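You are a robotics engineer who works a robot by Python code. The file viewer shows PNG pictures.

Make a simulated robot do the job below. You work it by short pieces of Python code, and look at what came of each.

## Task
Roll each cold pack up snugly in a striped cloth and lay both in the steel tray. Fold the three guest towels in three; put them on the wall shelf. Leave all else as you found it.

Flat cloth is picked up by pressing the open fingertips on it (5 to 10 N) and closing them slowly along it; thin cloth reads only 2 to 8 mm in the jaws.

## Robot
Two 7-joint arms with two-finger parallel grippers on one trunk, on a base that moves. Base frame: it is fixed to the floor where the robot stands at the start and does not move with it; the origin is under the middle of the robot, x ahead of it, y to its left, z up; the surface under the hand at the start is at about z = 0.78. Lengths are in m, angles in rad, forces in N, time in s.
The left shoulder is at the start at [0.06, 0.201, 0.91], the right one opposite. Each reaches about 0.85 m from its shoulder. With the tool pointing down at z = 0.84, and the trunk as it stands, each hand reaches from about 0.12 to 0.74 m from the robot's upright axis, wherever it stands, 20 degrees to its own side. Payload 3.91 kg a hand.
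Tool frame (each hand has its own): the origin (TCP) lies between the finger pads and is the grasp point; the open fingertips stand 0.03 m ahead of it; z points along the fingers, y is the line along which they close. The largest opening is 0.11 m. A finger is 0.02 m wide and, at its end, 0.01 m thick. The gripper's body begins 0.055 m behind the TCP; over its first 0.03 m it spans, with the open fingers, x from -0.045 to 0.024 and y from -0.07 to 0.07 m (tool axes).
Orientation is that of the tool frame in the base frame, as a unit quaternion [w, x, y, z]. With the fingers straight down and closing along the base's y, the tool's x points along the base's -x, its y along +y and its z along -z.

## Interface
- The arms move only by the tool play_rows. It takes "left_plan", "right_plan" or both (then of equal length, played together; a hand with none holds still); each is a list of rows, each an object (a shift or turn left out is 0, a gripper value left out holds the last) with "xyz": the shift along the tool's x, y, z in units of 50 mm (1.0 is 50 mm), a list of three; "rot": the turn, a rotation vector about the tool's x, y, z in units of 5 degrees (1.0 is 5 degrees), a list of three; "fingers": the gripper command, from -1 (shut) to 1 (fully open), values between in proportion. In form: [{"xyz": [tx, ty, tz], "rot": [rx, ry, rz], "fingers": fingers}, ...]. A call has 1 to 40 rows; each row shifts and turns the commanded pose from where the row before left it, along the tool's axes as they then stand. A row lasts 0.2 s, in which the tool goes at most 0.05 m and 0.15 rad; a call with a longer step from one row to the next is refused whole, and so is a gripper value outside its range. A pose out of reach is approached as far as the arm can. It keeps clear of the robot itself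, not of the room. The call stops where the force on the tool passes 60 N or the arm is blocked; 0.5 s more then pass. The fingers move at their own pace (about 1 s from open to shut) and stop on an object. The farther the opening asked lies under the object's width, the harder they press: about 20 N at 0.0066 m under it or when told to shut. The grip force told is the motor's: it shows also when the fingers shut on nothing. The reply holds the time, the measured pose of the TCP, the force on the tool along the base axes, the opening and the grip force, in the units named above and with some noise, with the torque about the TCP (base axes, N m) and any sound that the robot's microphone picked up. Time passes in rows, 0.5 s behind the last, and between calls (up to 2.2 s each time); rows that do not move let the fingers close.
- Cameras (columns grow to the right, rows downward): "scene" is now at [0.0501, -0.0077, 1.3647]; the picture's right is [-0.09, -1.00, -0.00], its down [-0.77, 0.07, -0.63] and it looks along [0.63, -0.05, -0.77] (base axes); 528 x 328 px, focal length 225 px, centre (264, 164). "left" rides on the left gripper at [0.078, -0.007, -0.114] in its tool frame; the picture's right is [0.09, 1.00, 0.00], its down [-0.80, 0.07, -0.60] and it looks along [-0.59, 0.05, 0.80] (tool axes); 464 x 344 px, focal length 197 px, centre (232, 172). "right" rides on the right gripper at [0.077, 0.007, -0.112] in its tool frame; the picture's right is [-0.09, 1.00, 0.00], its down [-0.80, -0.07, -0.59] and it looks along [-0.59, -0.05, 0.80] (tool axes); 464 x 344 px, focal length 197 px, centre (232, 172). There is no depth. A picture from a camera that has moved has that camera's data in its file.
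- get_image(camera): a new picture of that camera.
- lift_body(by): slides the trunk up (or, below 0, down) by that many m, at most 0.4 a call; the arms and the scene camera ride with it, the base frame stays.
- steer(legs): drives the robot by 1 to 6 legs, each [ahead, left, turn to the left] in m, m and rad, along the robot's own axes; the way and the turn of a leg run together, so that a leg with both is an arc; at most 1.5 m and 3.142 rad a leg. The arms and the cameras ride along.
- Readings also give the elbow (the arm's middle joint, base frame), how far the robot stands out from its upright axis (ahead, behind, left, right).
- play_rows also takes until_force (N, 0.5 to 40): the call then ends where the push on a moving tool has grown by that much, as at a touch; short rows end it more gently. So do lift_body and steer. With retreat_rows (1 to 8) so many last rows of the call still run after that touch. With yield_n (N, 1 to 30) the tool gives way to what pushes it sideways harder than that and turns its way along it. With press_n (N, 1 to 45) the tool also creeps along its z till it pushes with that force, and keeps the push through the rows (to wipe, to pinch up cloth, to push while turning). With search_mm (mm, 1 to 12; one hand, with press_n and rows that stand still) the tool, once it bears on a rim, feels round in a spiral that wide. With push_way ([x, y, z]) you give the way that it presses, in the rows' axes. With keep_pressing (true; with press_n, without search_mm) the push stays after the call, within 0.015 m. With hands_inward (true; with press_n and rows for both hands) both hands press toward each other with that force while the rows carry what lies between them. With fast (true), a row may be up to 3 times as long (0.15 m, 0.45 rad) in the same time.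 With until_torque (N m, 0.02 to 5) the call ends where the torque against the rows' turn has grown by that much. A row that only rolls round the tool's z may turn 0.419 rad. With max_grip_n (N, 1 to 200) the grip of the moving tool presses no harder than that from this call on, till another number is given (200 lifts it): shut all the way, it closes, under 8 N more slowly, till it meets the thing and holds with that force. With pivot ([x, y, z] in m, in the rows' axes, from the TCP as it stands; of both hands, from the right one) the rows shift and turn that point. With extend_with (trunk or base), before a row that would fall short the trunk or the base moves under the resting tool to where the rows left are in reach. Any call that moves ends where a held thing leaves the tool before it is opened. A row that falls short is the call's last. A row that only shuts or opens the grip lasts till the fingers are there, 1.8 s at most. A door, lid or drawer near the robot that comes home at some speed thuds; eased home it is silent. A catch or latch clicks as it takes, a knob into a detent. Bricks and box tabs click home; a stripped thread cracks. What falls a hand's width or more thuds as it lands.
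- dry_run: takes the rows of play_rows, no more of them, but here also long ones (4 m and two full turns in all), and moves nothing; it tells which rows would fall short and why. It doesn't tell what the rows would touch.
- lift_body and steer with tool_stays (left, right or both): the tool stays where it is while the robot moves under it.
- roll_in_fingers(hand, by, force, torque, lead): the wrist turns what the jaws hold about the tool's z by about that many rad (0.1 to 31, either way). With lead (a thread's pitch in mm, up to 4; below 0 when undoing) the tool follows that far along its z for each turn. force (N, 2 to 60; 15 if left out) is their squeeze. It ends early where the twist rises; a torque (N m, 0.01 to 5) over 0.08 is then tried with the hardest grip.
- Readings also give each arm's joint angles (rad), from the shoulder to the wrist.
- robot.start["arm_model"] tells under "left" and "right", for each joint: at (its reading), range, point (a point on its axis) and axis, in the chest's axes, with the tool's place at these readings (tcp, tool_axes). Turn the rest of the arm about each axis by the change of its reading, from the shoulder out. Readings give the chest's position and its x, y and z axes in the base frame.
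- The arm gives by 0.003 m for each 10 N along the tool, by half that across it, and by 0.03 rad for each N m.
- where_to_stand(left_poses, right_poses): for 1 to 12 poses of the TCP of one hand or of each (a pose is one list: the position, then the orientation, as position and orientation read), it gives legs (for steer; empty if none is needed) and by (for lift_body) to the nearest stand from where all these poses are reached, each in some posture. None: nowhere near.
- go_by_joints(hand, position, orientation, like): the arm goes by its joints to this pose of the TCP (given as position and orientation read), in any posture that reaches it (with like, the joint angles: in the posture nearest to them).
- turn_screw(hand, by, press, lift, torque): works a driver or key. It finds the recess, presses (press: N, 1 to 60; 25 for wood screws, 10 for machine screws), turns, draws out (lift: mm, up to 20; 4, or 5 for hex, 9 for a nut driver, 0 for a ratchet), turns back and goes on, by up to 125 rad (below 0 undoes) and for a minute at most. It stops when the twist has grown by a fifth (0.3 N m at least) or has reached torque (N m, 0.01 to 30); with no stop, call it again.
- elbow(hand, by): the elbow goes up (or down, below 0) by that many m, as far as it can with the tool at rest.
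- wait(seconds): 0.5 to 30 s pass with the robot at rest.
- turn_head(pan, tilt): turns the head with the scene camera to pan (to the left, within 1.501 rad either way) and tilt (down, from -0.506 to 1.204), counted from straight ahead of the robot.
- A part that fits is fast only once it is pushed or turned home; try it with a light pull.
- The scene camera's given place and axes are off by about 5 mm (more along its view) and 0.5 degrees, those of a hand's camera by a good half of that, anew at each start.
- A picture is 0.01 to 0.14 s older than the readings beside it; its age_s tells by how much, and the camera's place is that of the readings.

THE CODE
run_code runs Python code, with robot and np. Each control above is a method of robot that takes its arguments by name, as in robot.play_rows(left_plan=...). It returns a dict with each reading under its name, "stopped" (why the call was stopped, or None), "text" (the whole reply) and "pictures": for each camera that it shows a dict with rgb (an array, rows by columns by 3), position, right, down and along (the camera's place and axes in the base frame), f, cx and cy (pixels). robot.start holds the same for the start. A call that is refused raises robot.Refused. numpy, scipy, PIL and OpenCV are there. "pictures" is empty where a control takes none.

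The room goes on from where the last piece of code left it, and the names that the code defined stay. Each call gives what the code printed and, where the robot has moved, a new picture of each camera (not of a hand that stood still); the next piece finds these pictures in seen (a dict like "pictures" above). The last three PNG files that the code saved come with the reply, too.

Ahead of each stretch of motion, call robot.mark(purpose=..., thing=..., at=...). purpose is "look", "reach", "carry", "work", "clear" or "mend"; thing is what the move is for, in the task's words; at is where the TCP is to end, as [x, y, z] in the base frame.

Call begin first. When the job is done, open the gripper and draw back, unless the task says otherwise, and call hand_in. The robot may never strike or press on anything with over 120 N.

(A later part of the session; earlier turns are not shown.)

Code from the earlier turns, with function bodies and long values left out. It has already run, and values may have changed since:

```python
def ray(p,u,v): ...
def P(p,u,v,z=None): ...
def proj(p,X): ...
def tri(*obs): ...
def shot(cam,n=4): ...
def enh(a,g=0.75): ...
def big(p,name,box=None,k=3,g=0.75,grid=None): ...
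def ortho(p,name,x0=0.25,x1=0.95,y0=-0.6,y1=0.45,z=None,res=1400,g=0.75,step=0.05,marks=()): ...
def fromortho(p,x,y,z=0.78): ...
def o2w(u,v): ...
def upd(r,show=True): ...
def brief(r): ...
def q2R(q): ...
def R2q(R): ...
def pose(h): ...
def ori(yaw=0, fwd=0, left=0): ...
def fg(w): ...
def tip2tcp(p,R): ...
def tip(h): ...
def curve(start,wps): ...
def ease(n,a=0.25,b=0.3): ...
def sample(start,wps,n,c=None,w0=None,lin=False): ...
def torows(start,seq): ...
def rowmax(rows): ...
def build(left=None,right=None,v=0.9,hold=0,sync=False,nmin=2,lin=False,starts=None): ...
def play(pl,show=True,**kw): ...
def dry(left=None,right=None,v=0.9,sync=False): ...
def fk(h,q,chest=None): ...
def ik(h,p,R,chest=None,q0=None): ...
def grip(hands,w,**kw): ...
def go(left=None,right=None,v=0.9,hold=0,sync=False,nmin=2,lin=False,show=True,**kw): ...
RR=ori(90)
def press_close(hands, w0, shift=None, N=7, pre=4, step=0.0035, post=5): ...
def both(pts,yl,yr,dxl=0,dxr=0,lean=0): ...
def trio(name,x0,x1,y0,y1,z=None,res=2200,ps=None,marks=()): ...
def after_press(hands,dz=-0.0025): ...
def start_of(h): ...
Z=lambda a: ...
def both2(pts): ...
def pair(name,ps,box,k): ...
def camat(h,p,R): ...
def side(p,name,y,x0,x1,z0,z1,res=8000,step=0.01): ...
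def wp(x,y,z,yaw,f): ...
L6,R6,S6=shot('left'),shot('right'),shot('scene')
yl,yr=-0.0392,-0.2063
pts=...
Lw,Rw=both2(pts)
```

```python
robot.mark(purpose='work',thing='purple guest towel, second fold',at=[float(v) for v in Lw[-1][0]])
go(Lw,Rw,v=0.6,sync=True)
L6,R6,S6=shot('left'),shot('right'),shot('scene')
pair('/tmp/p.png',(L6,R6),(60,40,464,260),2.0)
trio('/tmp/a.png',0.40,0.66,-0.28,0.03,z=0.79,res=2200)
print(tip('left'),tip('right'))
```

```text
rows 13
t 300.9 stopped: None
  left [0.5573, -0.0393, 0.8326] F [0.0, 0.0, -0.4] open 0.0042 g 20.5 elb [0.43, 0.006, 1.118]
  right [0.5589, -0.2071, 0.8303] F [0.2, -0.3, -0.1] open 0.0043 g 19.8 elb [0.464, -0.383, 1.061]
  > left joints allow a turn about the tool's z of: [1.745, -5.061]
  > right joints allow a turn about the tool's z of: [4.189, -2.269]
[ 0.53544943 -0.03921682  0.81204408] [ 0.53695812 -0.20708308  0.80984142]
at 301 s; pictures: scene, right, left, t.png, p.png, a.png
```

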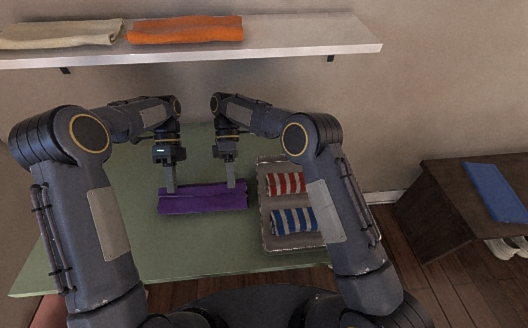

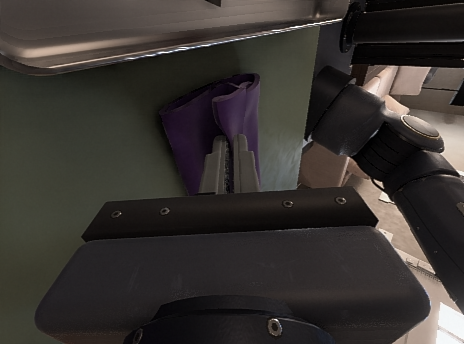

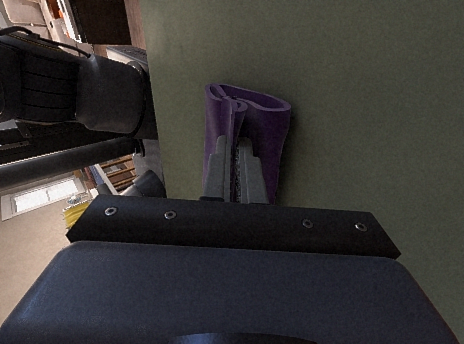

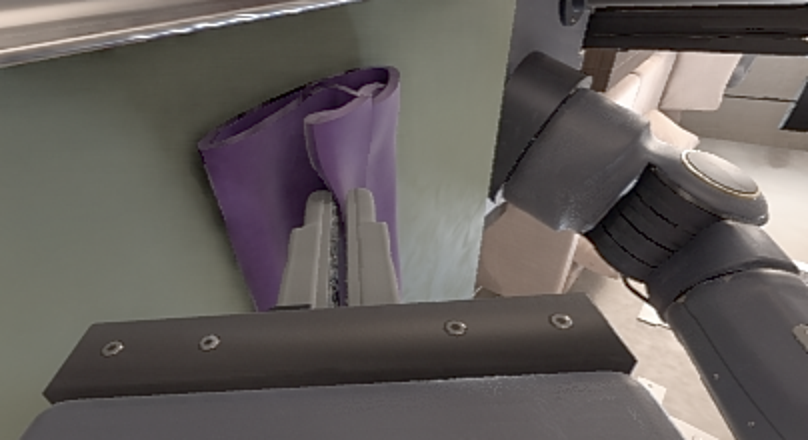

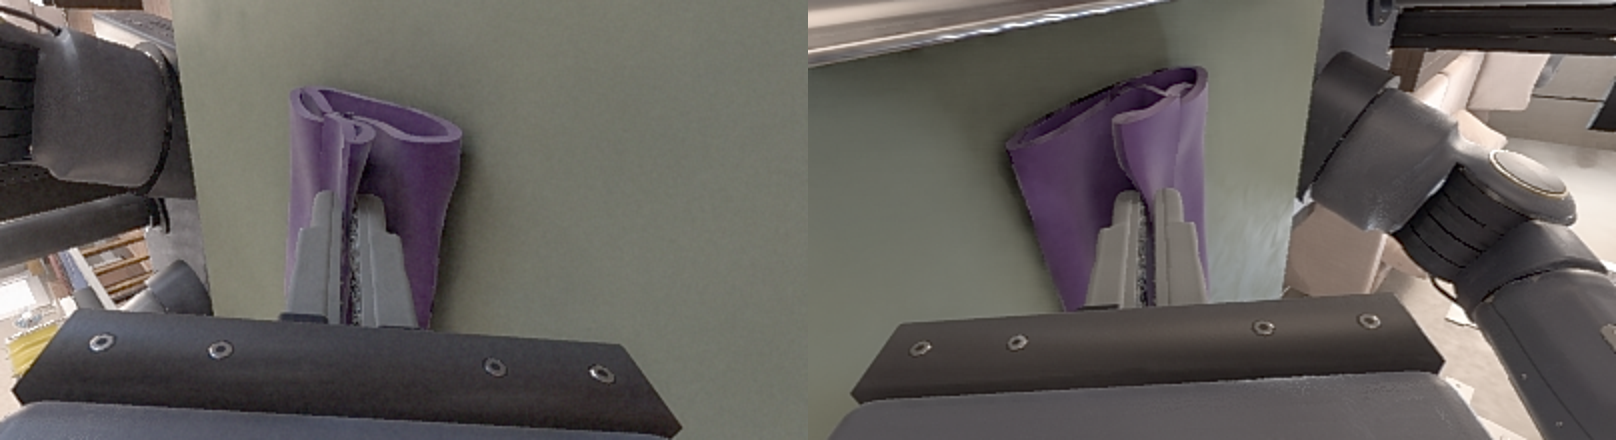

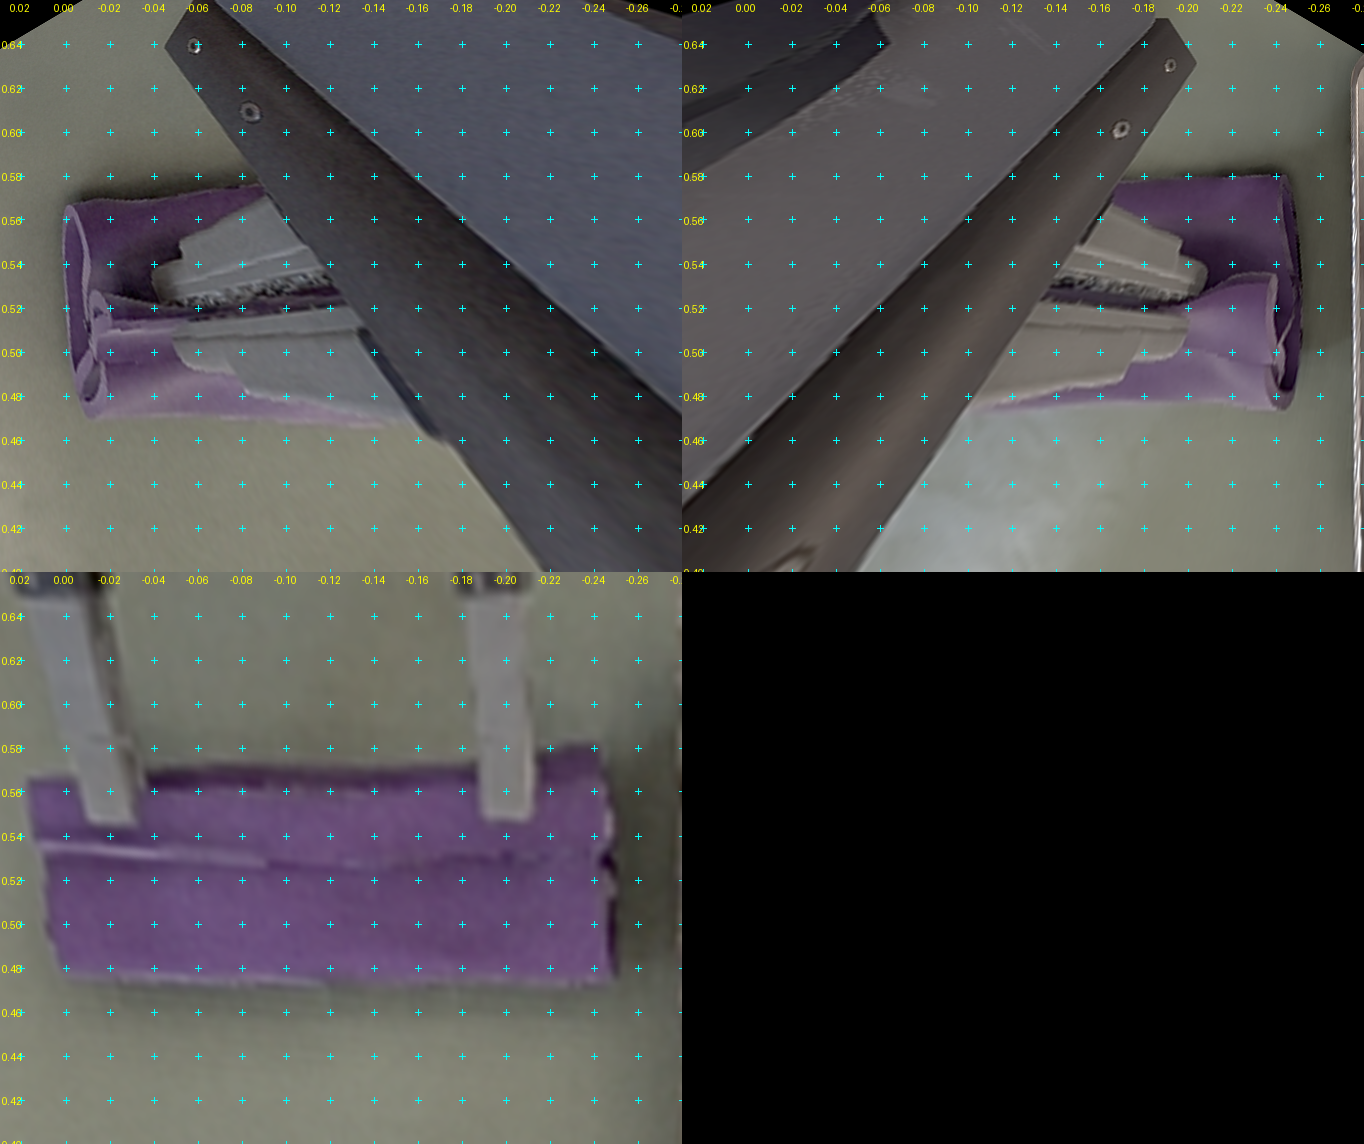

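```python
L6,R6,S6=shot('left',8),shot('right',8),shot('scene',8)
pair('/tmp/p.png',(L6,R6),(150,60,310,180),5.0)
big(S6,'/tmp/s.png',(140,150,270,230),9,g=0.7)
```

```text
at 301 s; pictures: t.png, p.png, s.png
```

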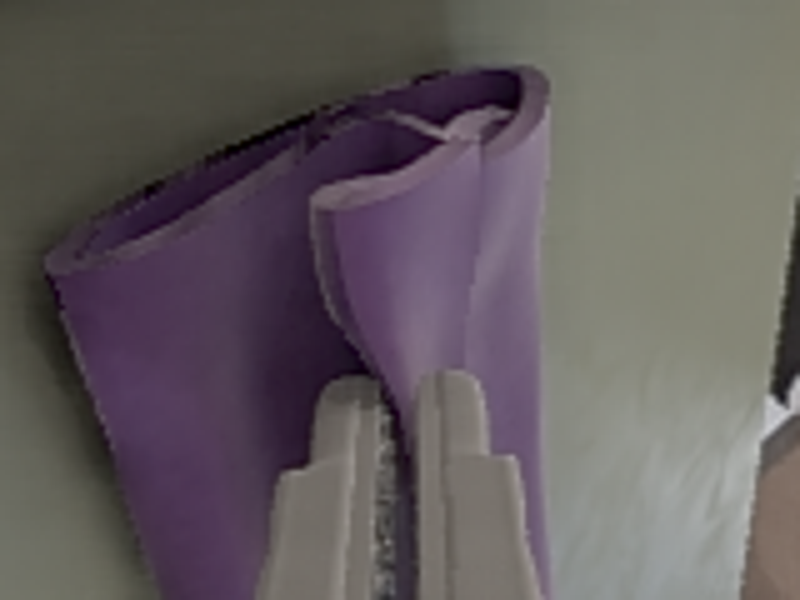

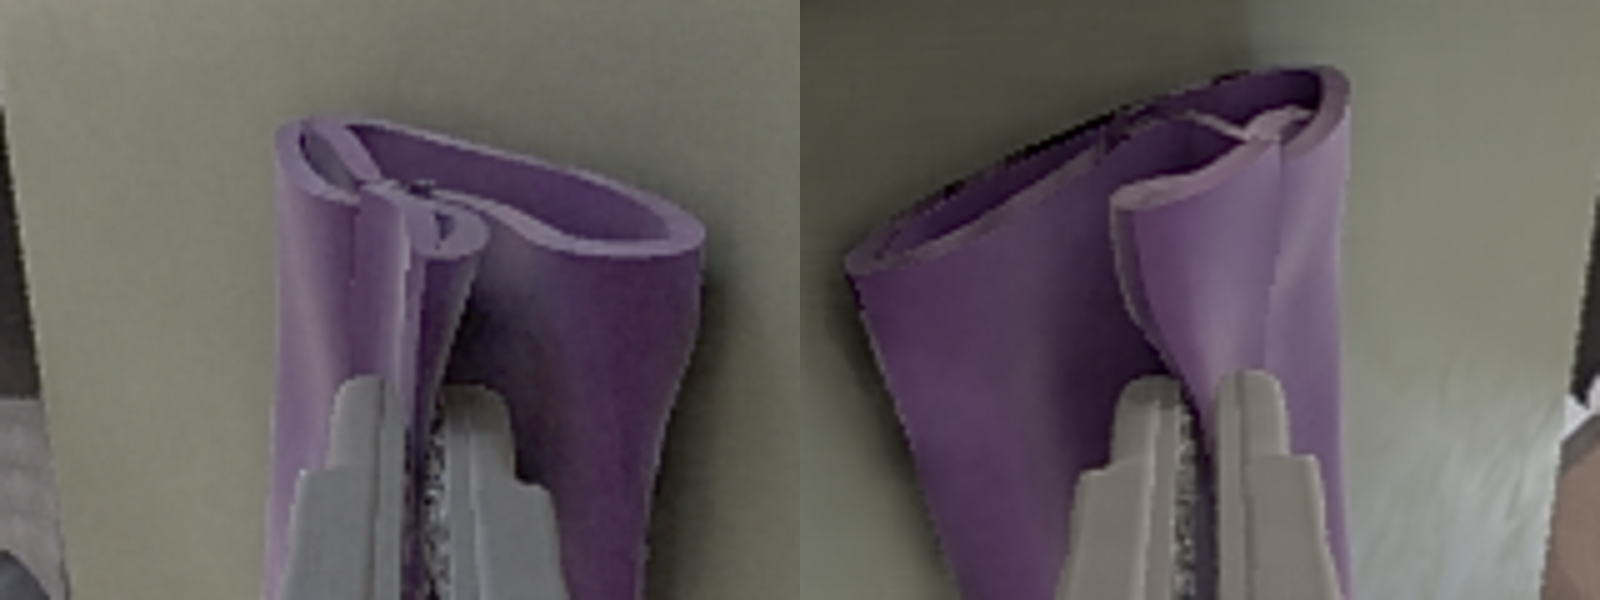

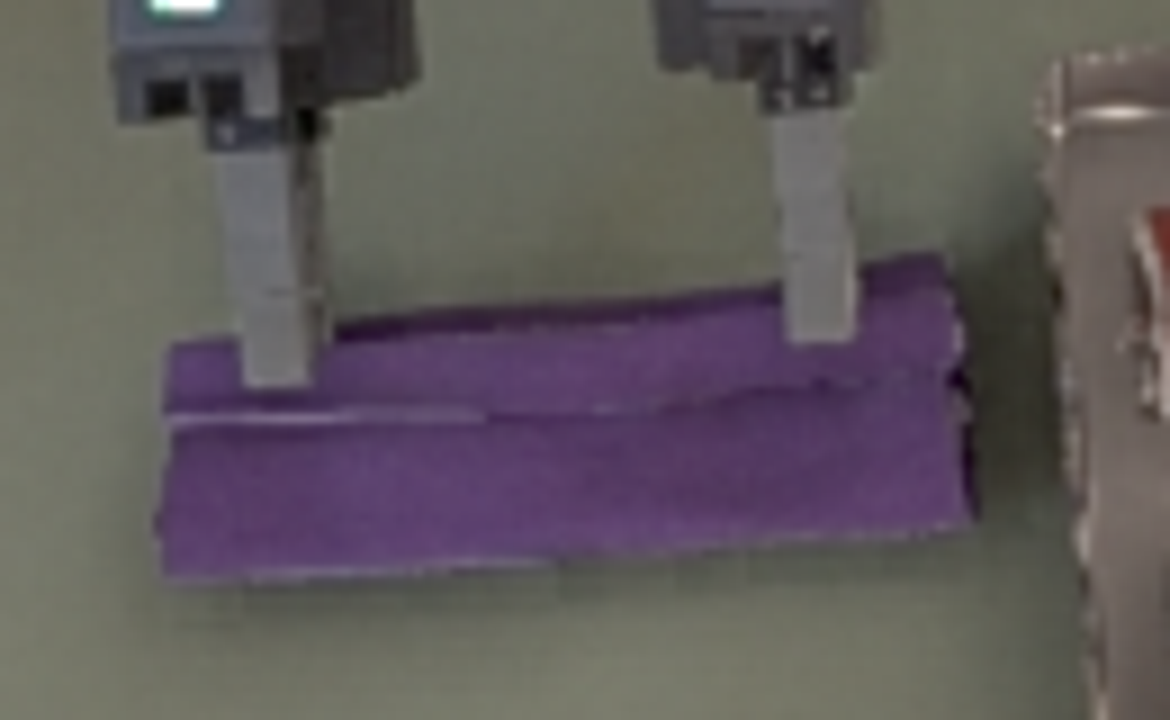

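```python
YL,YR=-0.044,-0.204
robot.mark(purpose='clear',thing='purple guest towel, let go of the second flap',at=[0.555,YL,0.86])
go(*both([(0.524,0.825,-47,0.04)],-0.0392,-0.2063),nmin=3,hold=1,lin=True)
go(*both([(0.546,0.837,-33,0.046),(0.555,0.830,-10,0.05)],YL,YR),v=0.7,sync=True)
L6,R6,S6=shot('left',6),shot('right',6),shot('scene',6)
pair('/tmp/p.png',(L6,R6),(100,40,364,220),3.0)
trio('/tmp/a.png',0.42,0.64,-0.28,0.03,z=0.795,res=2200)
print(tip('left'),tip('right'))
```

```text
rows 4
t 301.9 stopped: None
  left [0.5467, -0.0398, 0.8453] F [0.4, 0.0, -0.7] open 0.0405 g 0.1 elb [0.421, 0.008, 1.129]
  right [0.5462, -0.2064, 0.8459] F [0.3, -0.7, -0.2] open 0.0403 g 0.0 elb [0.456, -0.388, 1.078]
  > left joints allow a turn about the tool's z of: [1.745, -5.061]
  > right joints allow a turn about the tool's z of: [4.189, -2.443]
rows 8
t 304.4 stopped: None
  left [0.5599, -0.044, 0.8593] F [0.0, -0.1, 0.7] open 0.0495 g 0.1 elb [0.323, 0.029, 1.199]
  right [0.5597, -0.2036, 0.8592] F [-0.1, -0.2, 0.2] open 0.0503 g 0.1 elb [0.382, -0.408, 1.1689]
  > left joints allow a turn about the tool's z of: [1.92, -5.585]
  > right joints allow a turn about the tool's z of: [4.538, -2.443]
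[ 0.5545316  -0.04411918  0.82978448] [ 0.55450179 -0.20372309  0.82965404]
at 304 s; pictures: scene, right, left, t.png, p.png, a.png
```

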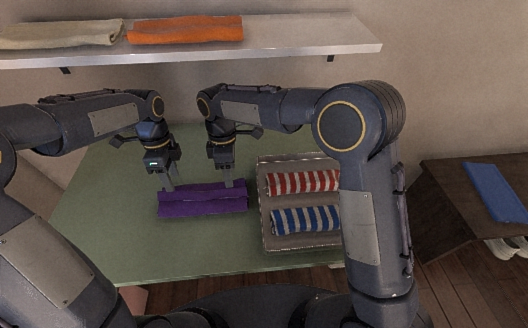

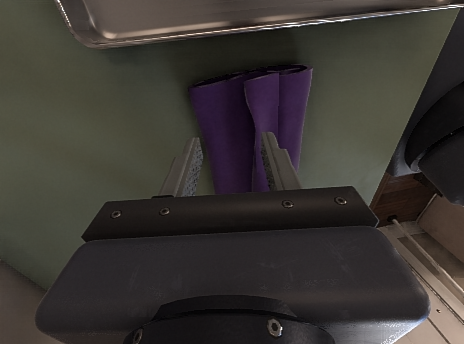

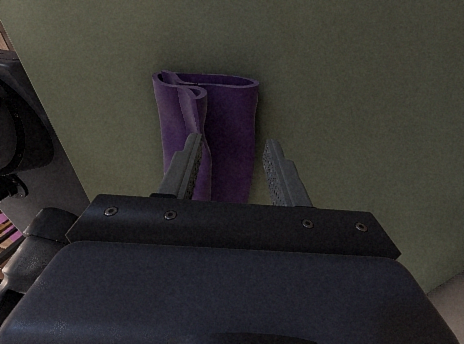

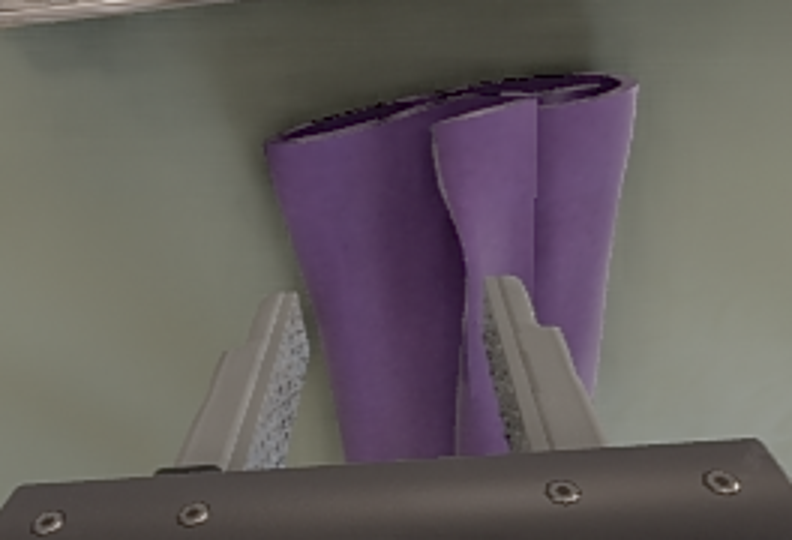

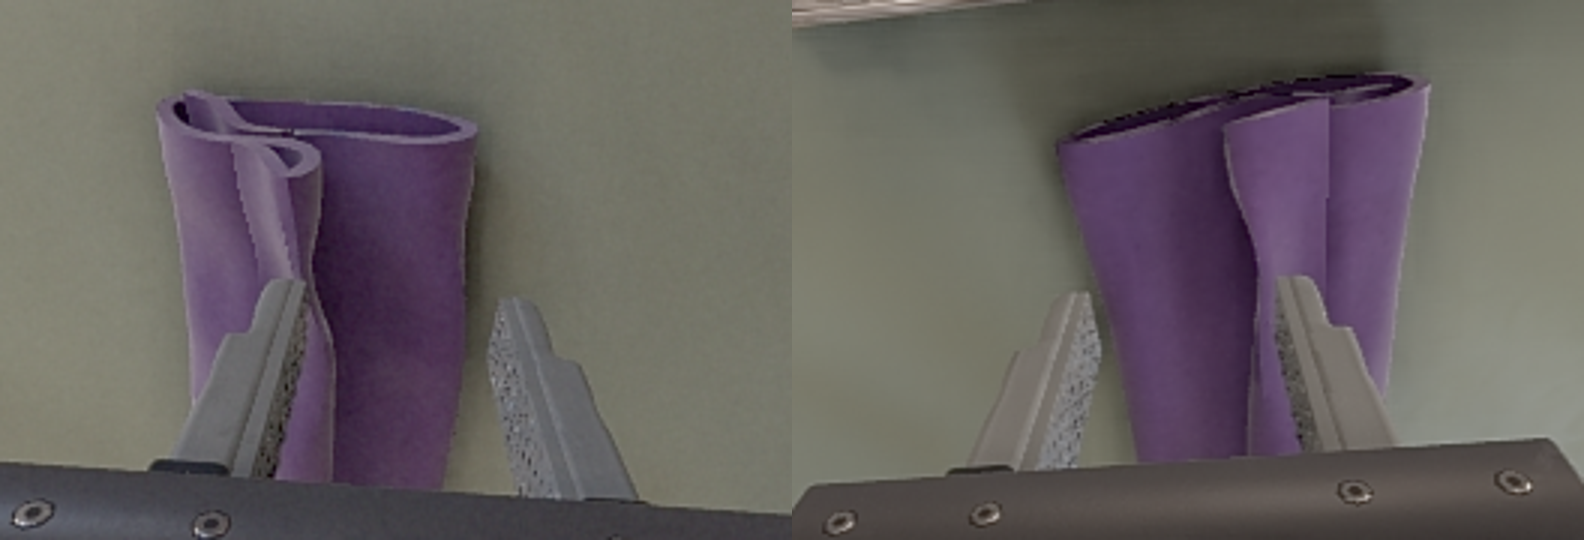

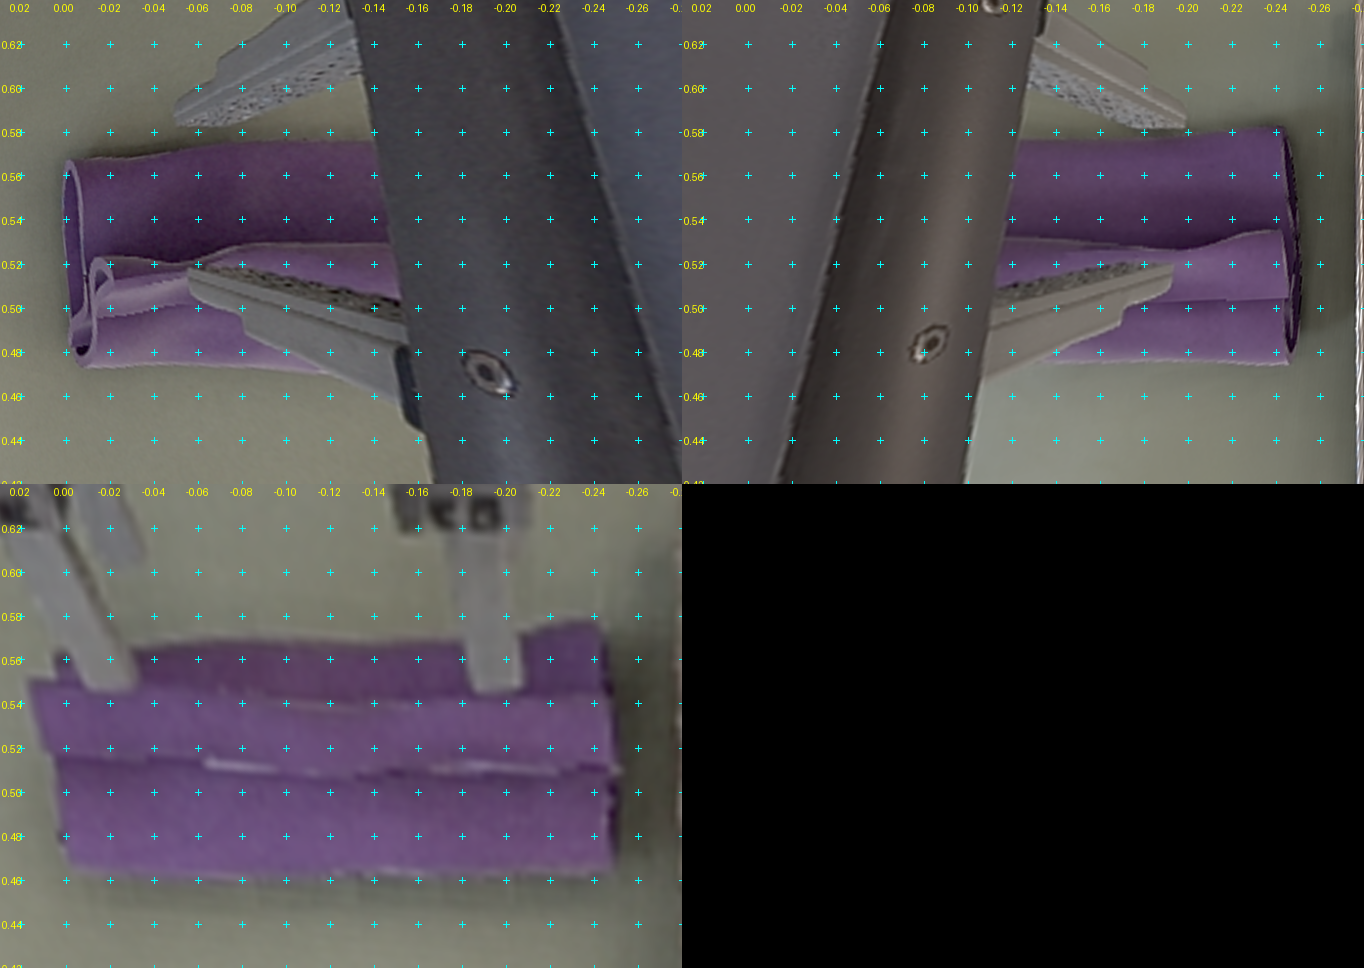

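```python
robot.mark(purpose='work',thing='purple guest towel, brush the hem flat',at=[0.578,YL,0.834])
Lw,Rw=both([(0.527,0.824,0,0.05),(0.522,0.810,4,0.05),(0.524,0.8015,4,0.05)],YL,YR)
go(Lw,Rw,v=0.5,sync=True)
L6,R6=shot('left',4),shot('right',4)
pair('/tmp/p.png',(L6,R6),(100,40,364,220),3.0)
print(tip('left'),tip('right'))
```

```text
rows 5
t 305.8 stopped: None
  left [0.5216, -0.0442, 0.8313] F [0.2, -0.1, 1.5] open 0.0495 g 0.0 elb [0.266, 0.04, 1.218]
  right [0.5217, -0.2041, 0.832] F [0.1, -0.2, 0.1] open 0.0503 g 0.0 elb [0.335, -0.41, 1.201]
  > left joints allow a turn about the tool's z of: [1.92, -5.585]
  > right joints allow a turn about the tool's z of: [4.712, -2.793]
[ 0.52372049 -0.0442015   0.80137503] [ 0.52386276 -0.20405606  0.80207809]
at 306 s; pictures: scene, right, left, t.png, p.png
```

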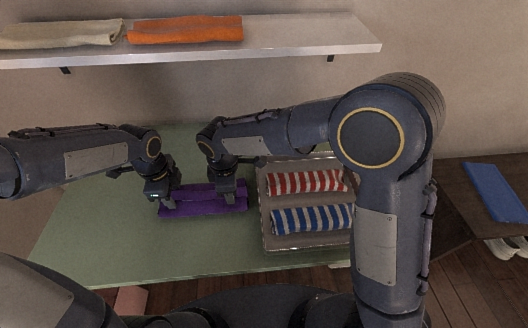

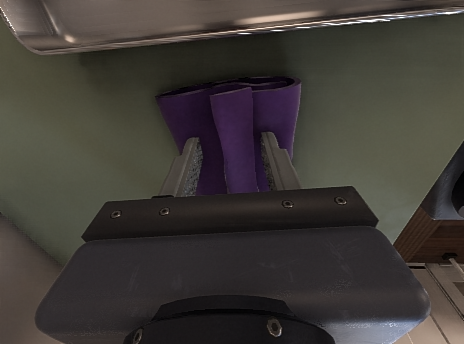

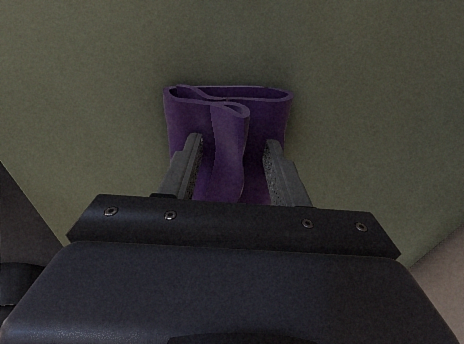

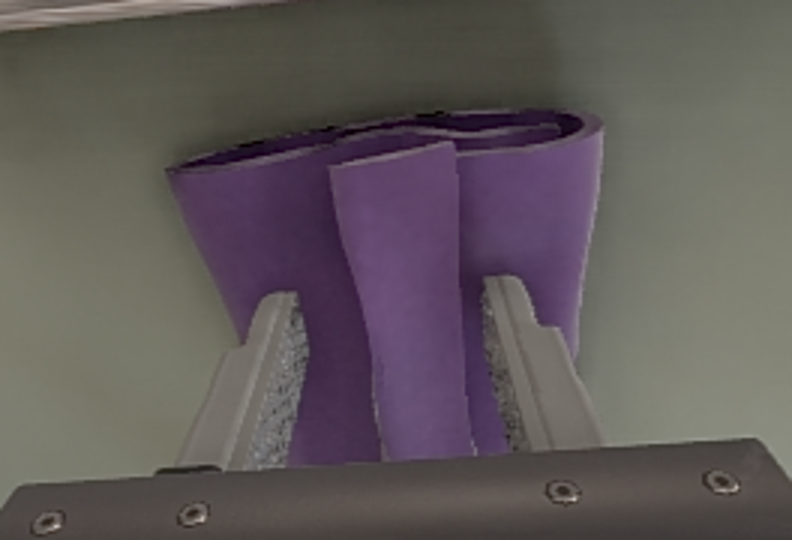

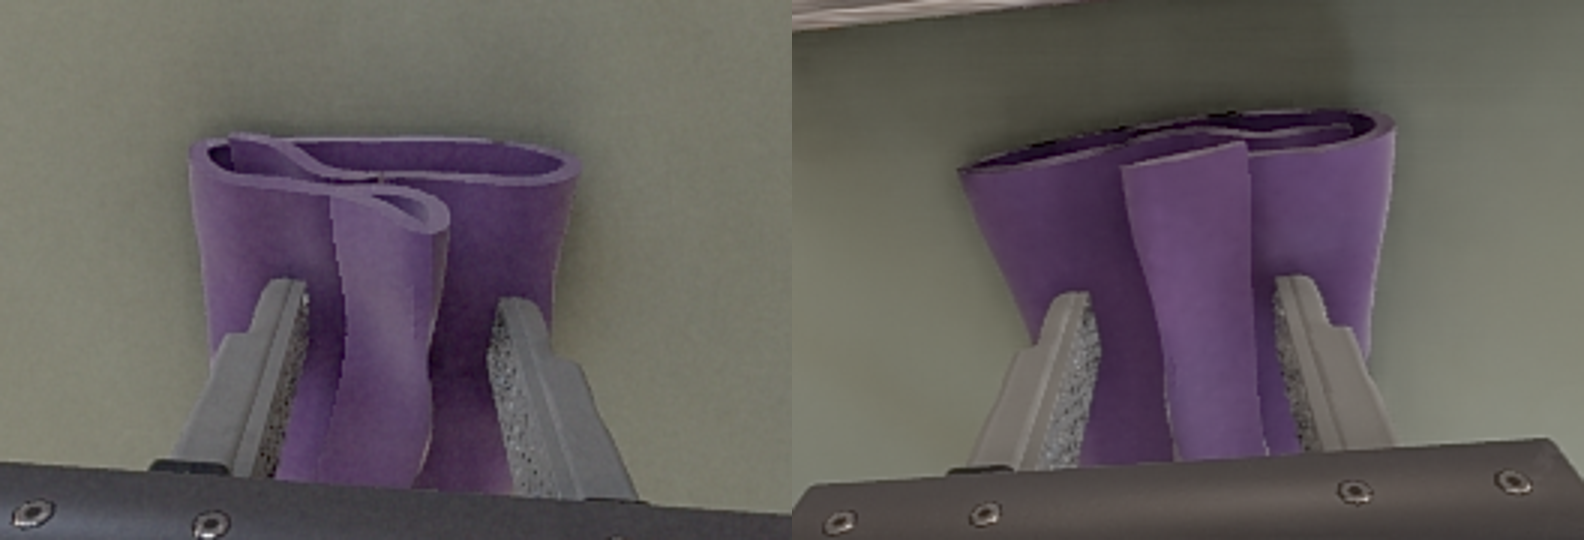

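```python
Lw,Rw=both([(0.545,0.8015,4,0.05),(0.562,0.8025,4,0.05),(0.579,0.8035,4,0.05)],YL,YR)
go(Lw,Rw,v=0.2,sync=True)
L6,R6,S6=shot('left',6),shot('right',6),shot('scene',6)
pair('/tmp/p.png',(L6,R6),(70,40,364,220),2.7)
trio('/tmp/a.png',0.42,0.64,-0.28,0.03,z=0.795,res=2200)
print(tip('left'),tip('right'))
```

```text
rows 8
t 307.9 stopped: None
  left [0.577, -0.0437, 0.8339] F [0.2, -0.2, 1.1] open 0.0495 g 0.2 elb [0.308, 0.033, 1.205]
  right [0.5768, -0.2038, 0.833] F [0.0, -0.3, 0.1] open 0.0493 g 0.1 elb [0.365, -0.402, 1.181]
  > left joints allow a turn about the tool's z of: [1.92, -5.411]
  > right joints allow a turn about the tool's z of: [4.712, -2.618]
[ 0.57912049 -0.0437015   0.80397503] [ 0.57883587 -0.20379856  0.80306916]
at 308 s; pictures: scene, right, left, t.png, p.png, a.png
```

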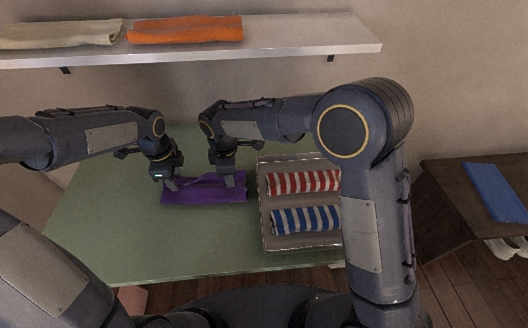

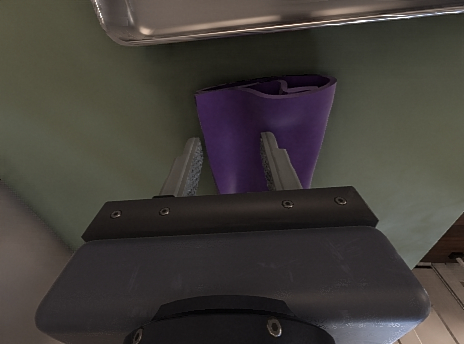

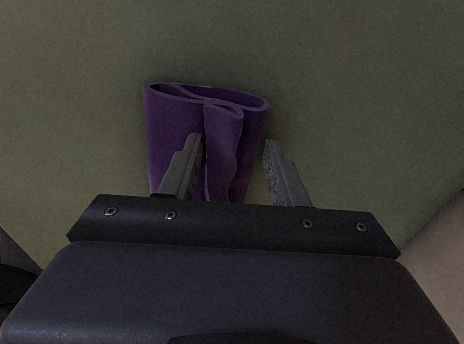

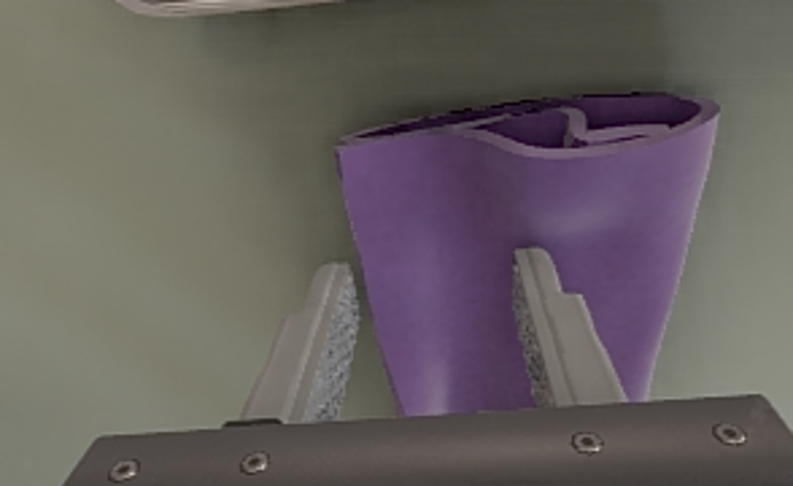

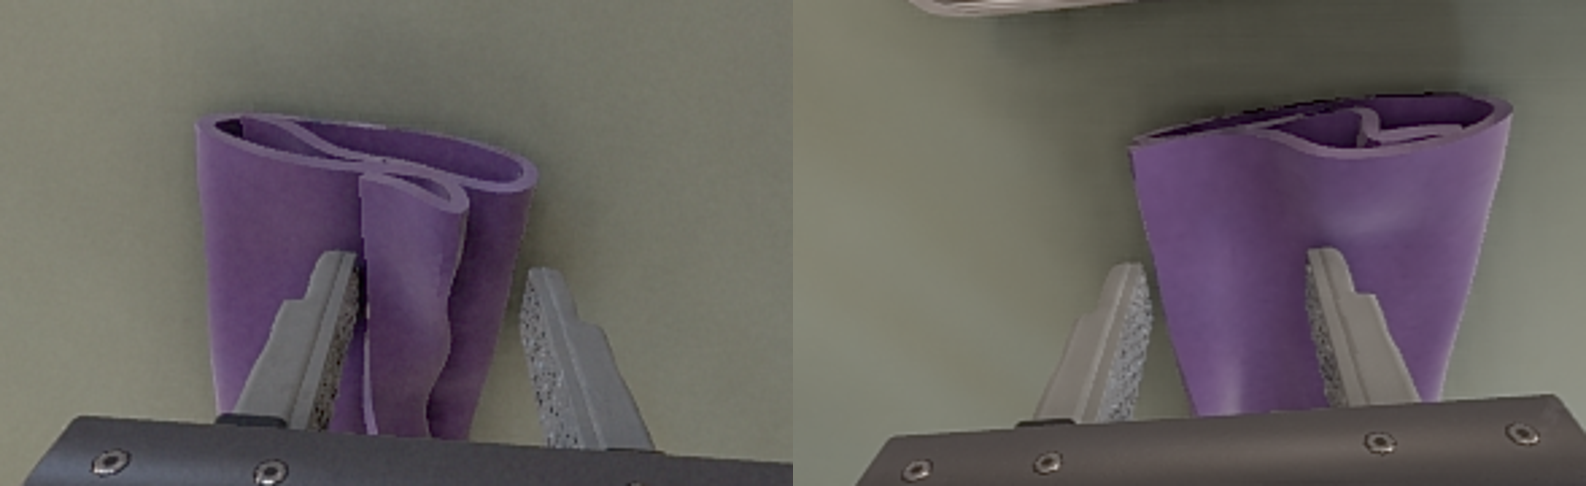

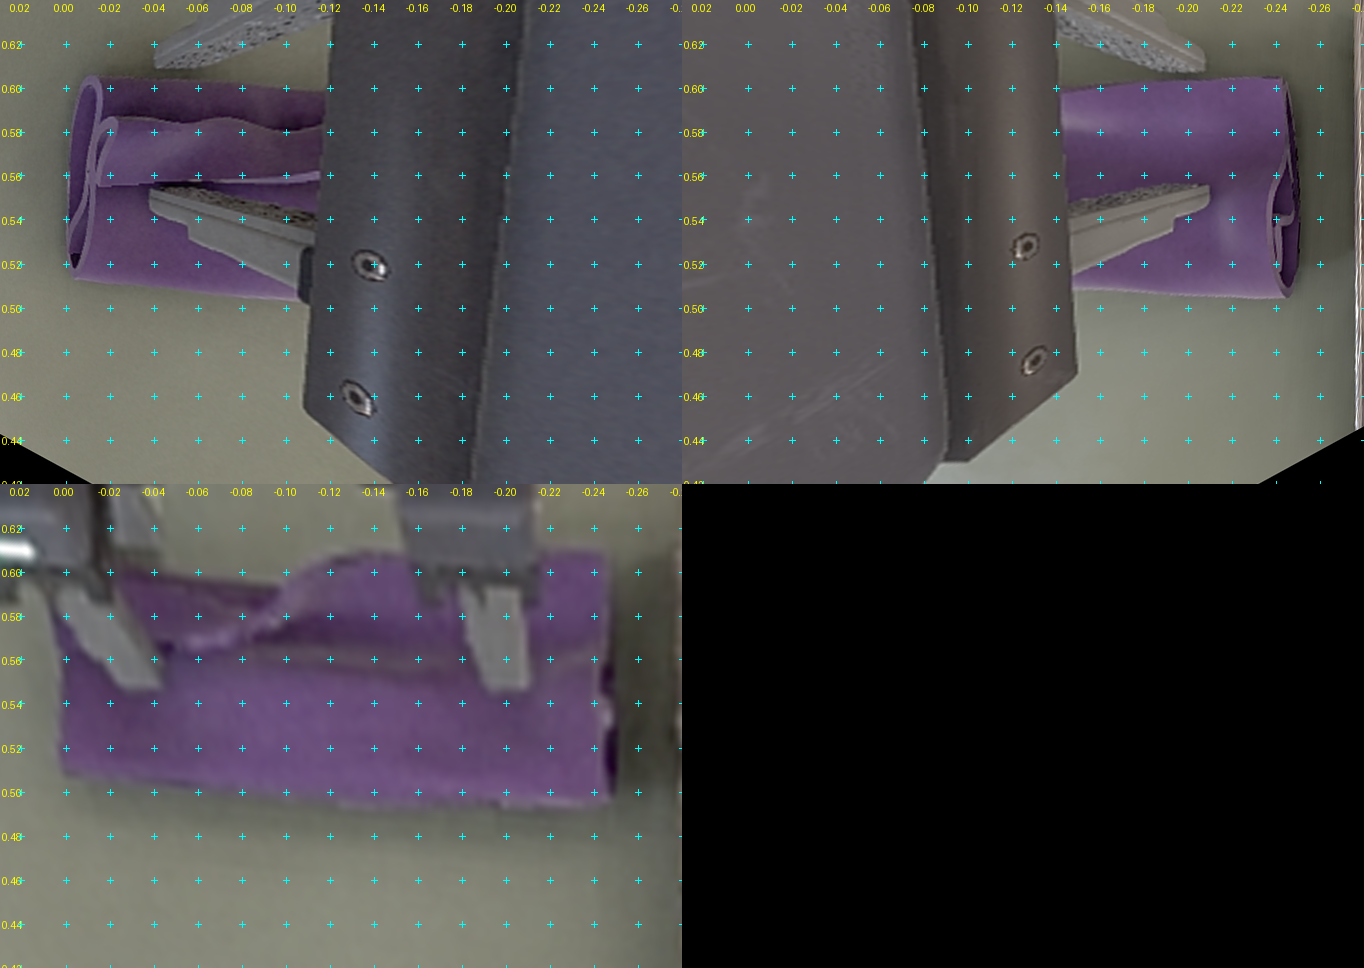

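```python
Lw=[wp(0.577,-0.065,0.809,-90,4),wp(0.579,-0.093,0.8115,-90,4),wp(0.598,-0.088,0.813,-90,4),wp(0.613,-0.066,0.813,-90,4),wp(0.620,-0.040,0.812,-90,4)]
Rw=[wp(0.579,-0.204,0.799,90,4)]
dry(Lw,Rw,v=0.3)
```

```text
dry 13 every row is in reach
at 308 s; pictures: scene
```

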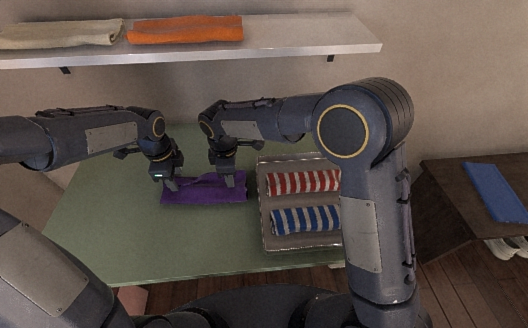

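```python
def wpl(x,y,z,yaw,f,l):
    R=ori(yaw,f,l); return (tip2tcp([x,y,z],R),R)
Lw=[wpl(0.577,-0.065,0.8095,-90,4,-3),wpl(0.579,-0.094,0.812,-90,4,-6),wpl(0.598,-0.088,0.8135,-90,4,-5),wpl(0.613,-0.066,0.8135,-90,4,-2),wpl(0.620,-0.042,0.8125,-90,4,0)]
robot.mark(purpose='mend',thing='purple guest towel, lay the left half of the hem flat',at=[float(v) for v in Lw[-1][0]])
go(Lw,Rw,v=0.3)
L6,R6,S6=shot('left',6),shot('right',6),shot('scene',6)
pair('/tmp/p.png',(L6,R6),(70,40,364,220),2.7)
trio('/tmp/a.png',0.44,0.66,-0.28,0.03,z=0.795,res=2200)
print(tip('left'),tip('right'))
```

```text
rows 13
t 310.9 stopped: None
  left [0.6176, -0.0411, 0.8424] F [0.1, -0.6, 1.1] open 0.0495 g 0.1 elb [0.333, 0.029, 1.193]
  right [0.5777, -0.2038, 0.8294] F [-0.2, -0.3, 0.4] open 0.0493 g 0.1 elb [0.366, -0.401, 1.179]
  > left joints allow a turn about the tool's z of: [1.92, -5.236]
  > right joints allow a turn about the tool's z of: [4.712, -2.618]
[ 0.61984734 -0.04114399  0.81248433] [ 0.57973587 -0.20379856  0.79946916]
at 311 s; pictures: scene, right, left, t.png, p.png, a.png
```

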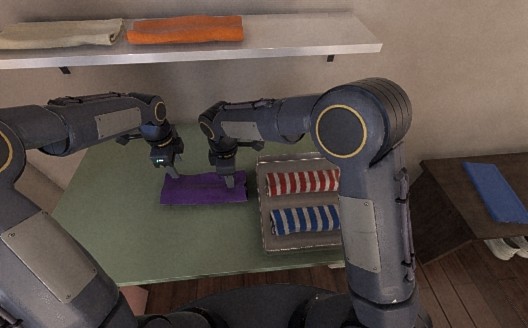

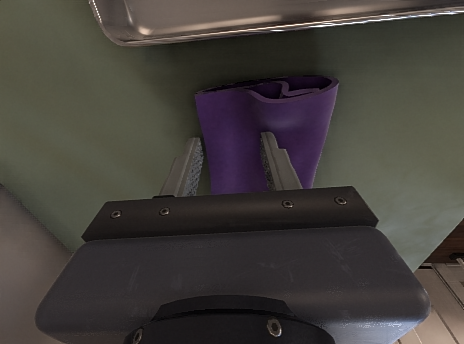

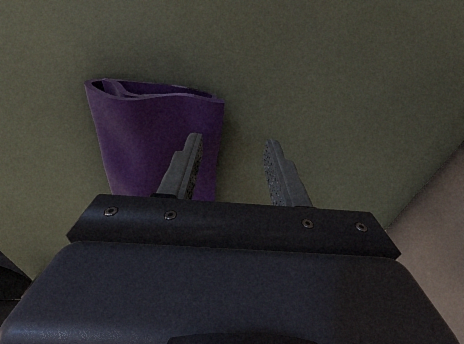

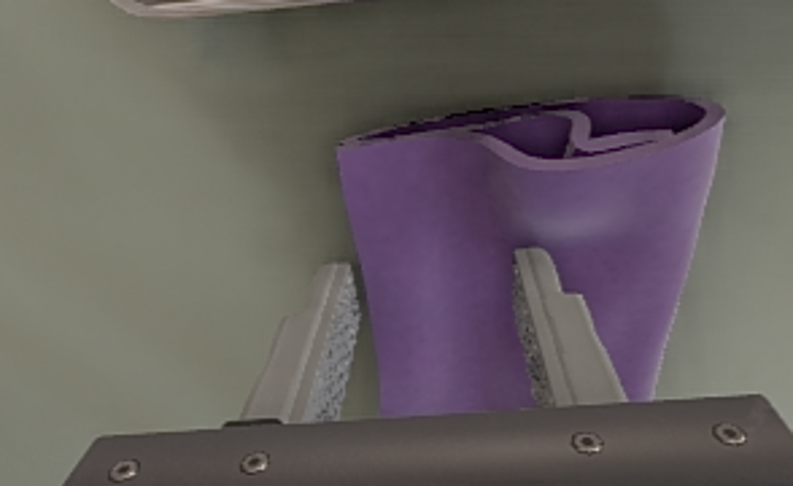

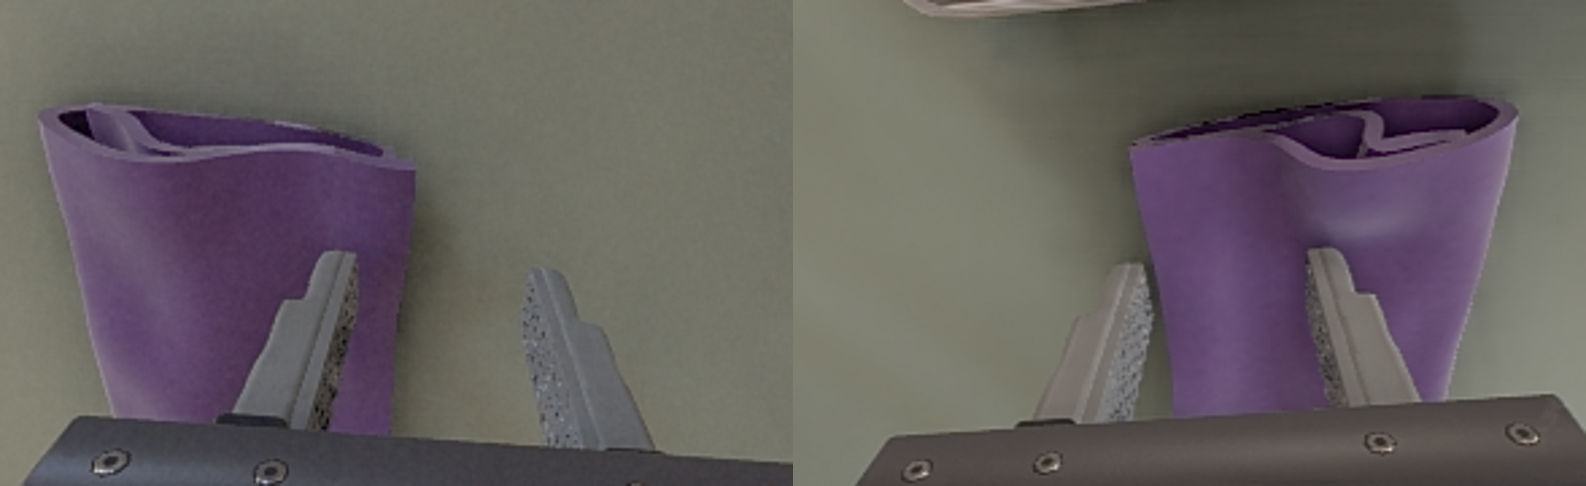

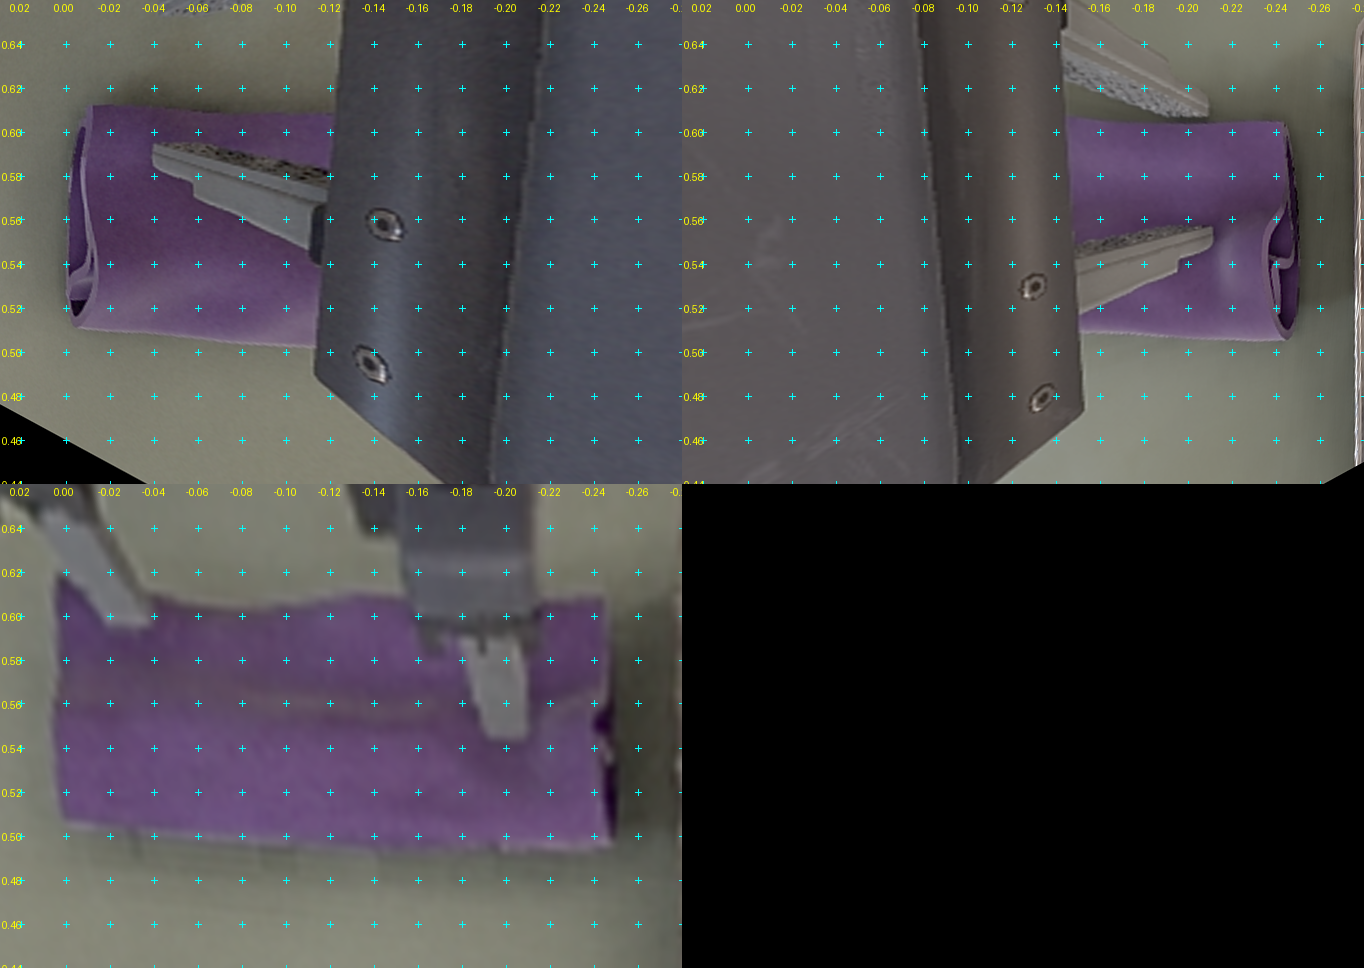

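```python
YL,YR=-0.045,-0.205
Lw=[wp(0.602,YL,0.815,-90,-1),wp(0.5915,YL,0.806,-90,-6),wp(0.5905,YL,0.7865,-90,-8)]
Rw=[wp(0.582,YR,0.806,90,-1),wp(0.5855,YR,0.803,90,-6),wp(0.5855,YR,0.7865,90,-8)]
Lw=[w+(0.049,) for w in Lw]; Rw=[w+(0.049,) for w in Rw]
robot.mark(purpose='reach',thing='folded purple guest towel',at=[float(v) for v in Lw[-1][0]])
go(Lw,Rw,v=0.35,sync=True)
L6,R6=shot('left',4),shot('right',4)
pair('/tmp/p.png',(L6,R6),(70,40,364,220),2.7)
print(tip('left'),tip('right'))
```

```text
rows 6
t 312.6 stopped: None
  left [0.5949, -0.0453, 0.8179] F [1.6, -0.9, 5.2] open 0.0494 g 0.2 elb [0.361, 0.024, 1.178]
  right [0.5896, -0.2053, 0.8173] F [0.9, -0.2, 2.9] open 0.0492 g 0.0 elb [0.403, -0.397, 1.148]
  > left joints allow a turn about the tool's z of: [1.92, -5.411]
  > right joints allow a turn about the tool's z of: [4.538, -2.443]
[ 0.59062697 -0.04527284  0.78820588] [ 0.58557858 -0.20525482  0.78757079]
at 313 s; pictures: scene, right, left, t.png, p.png
```

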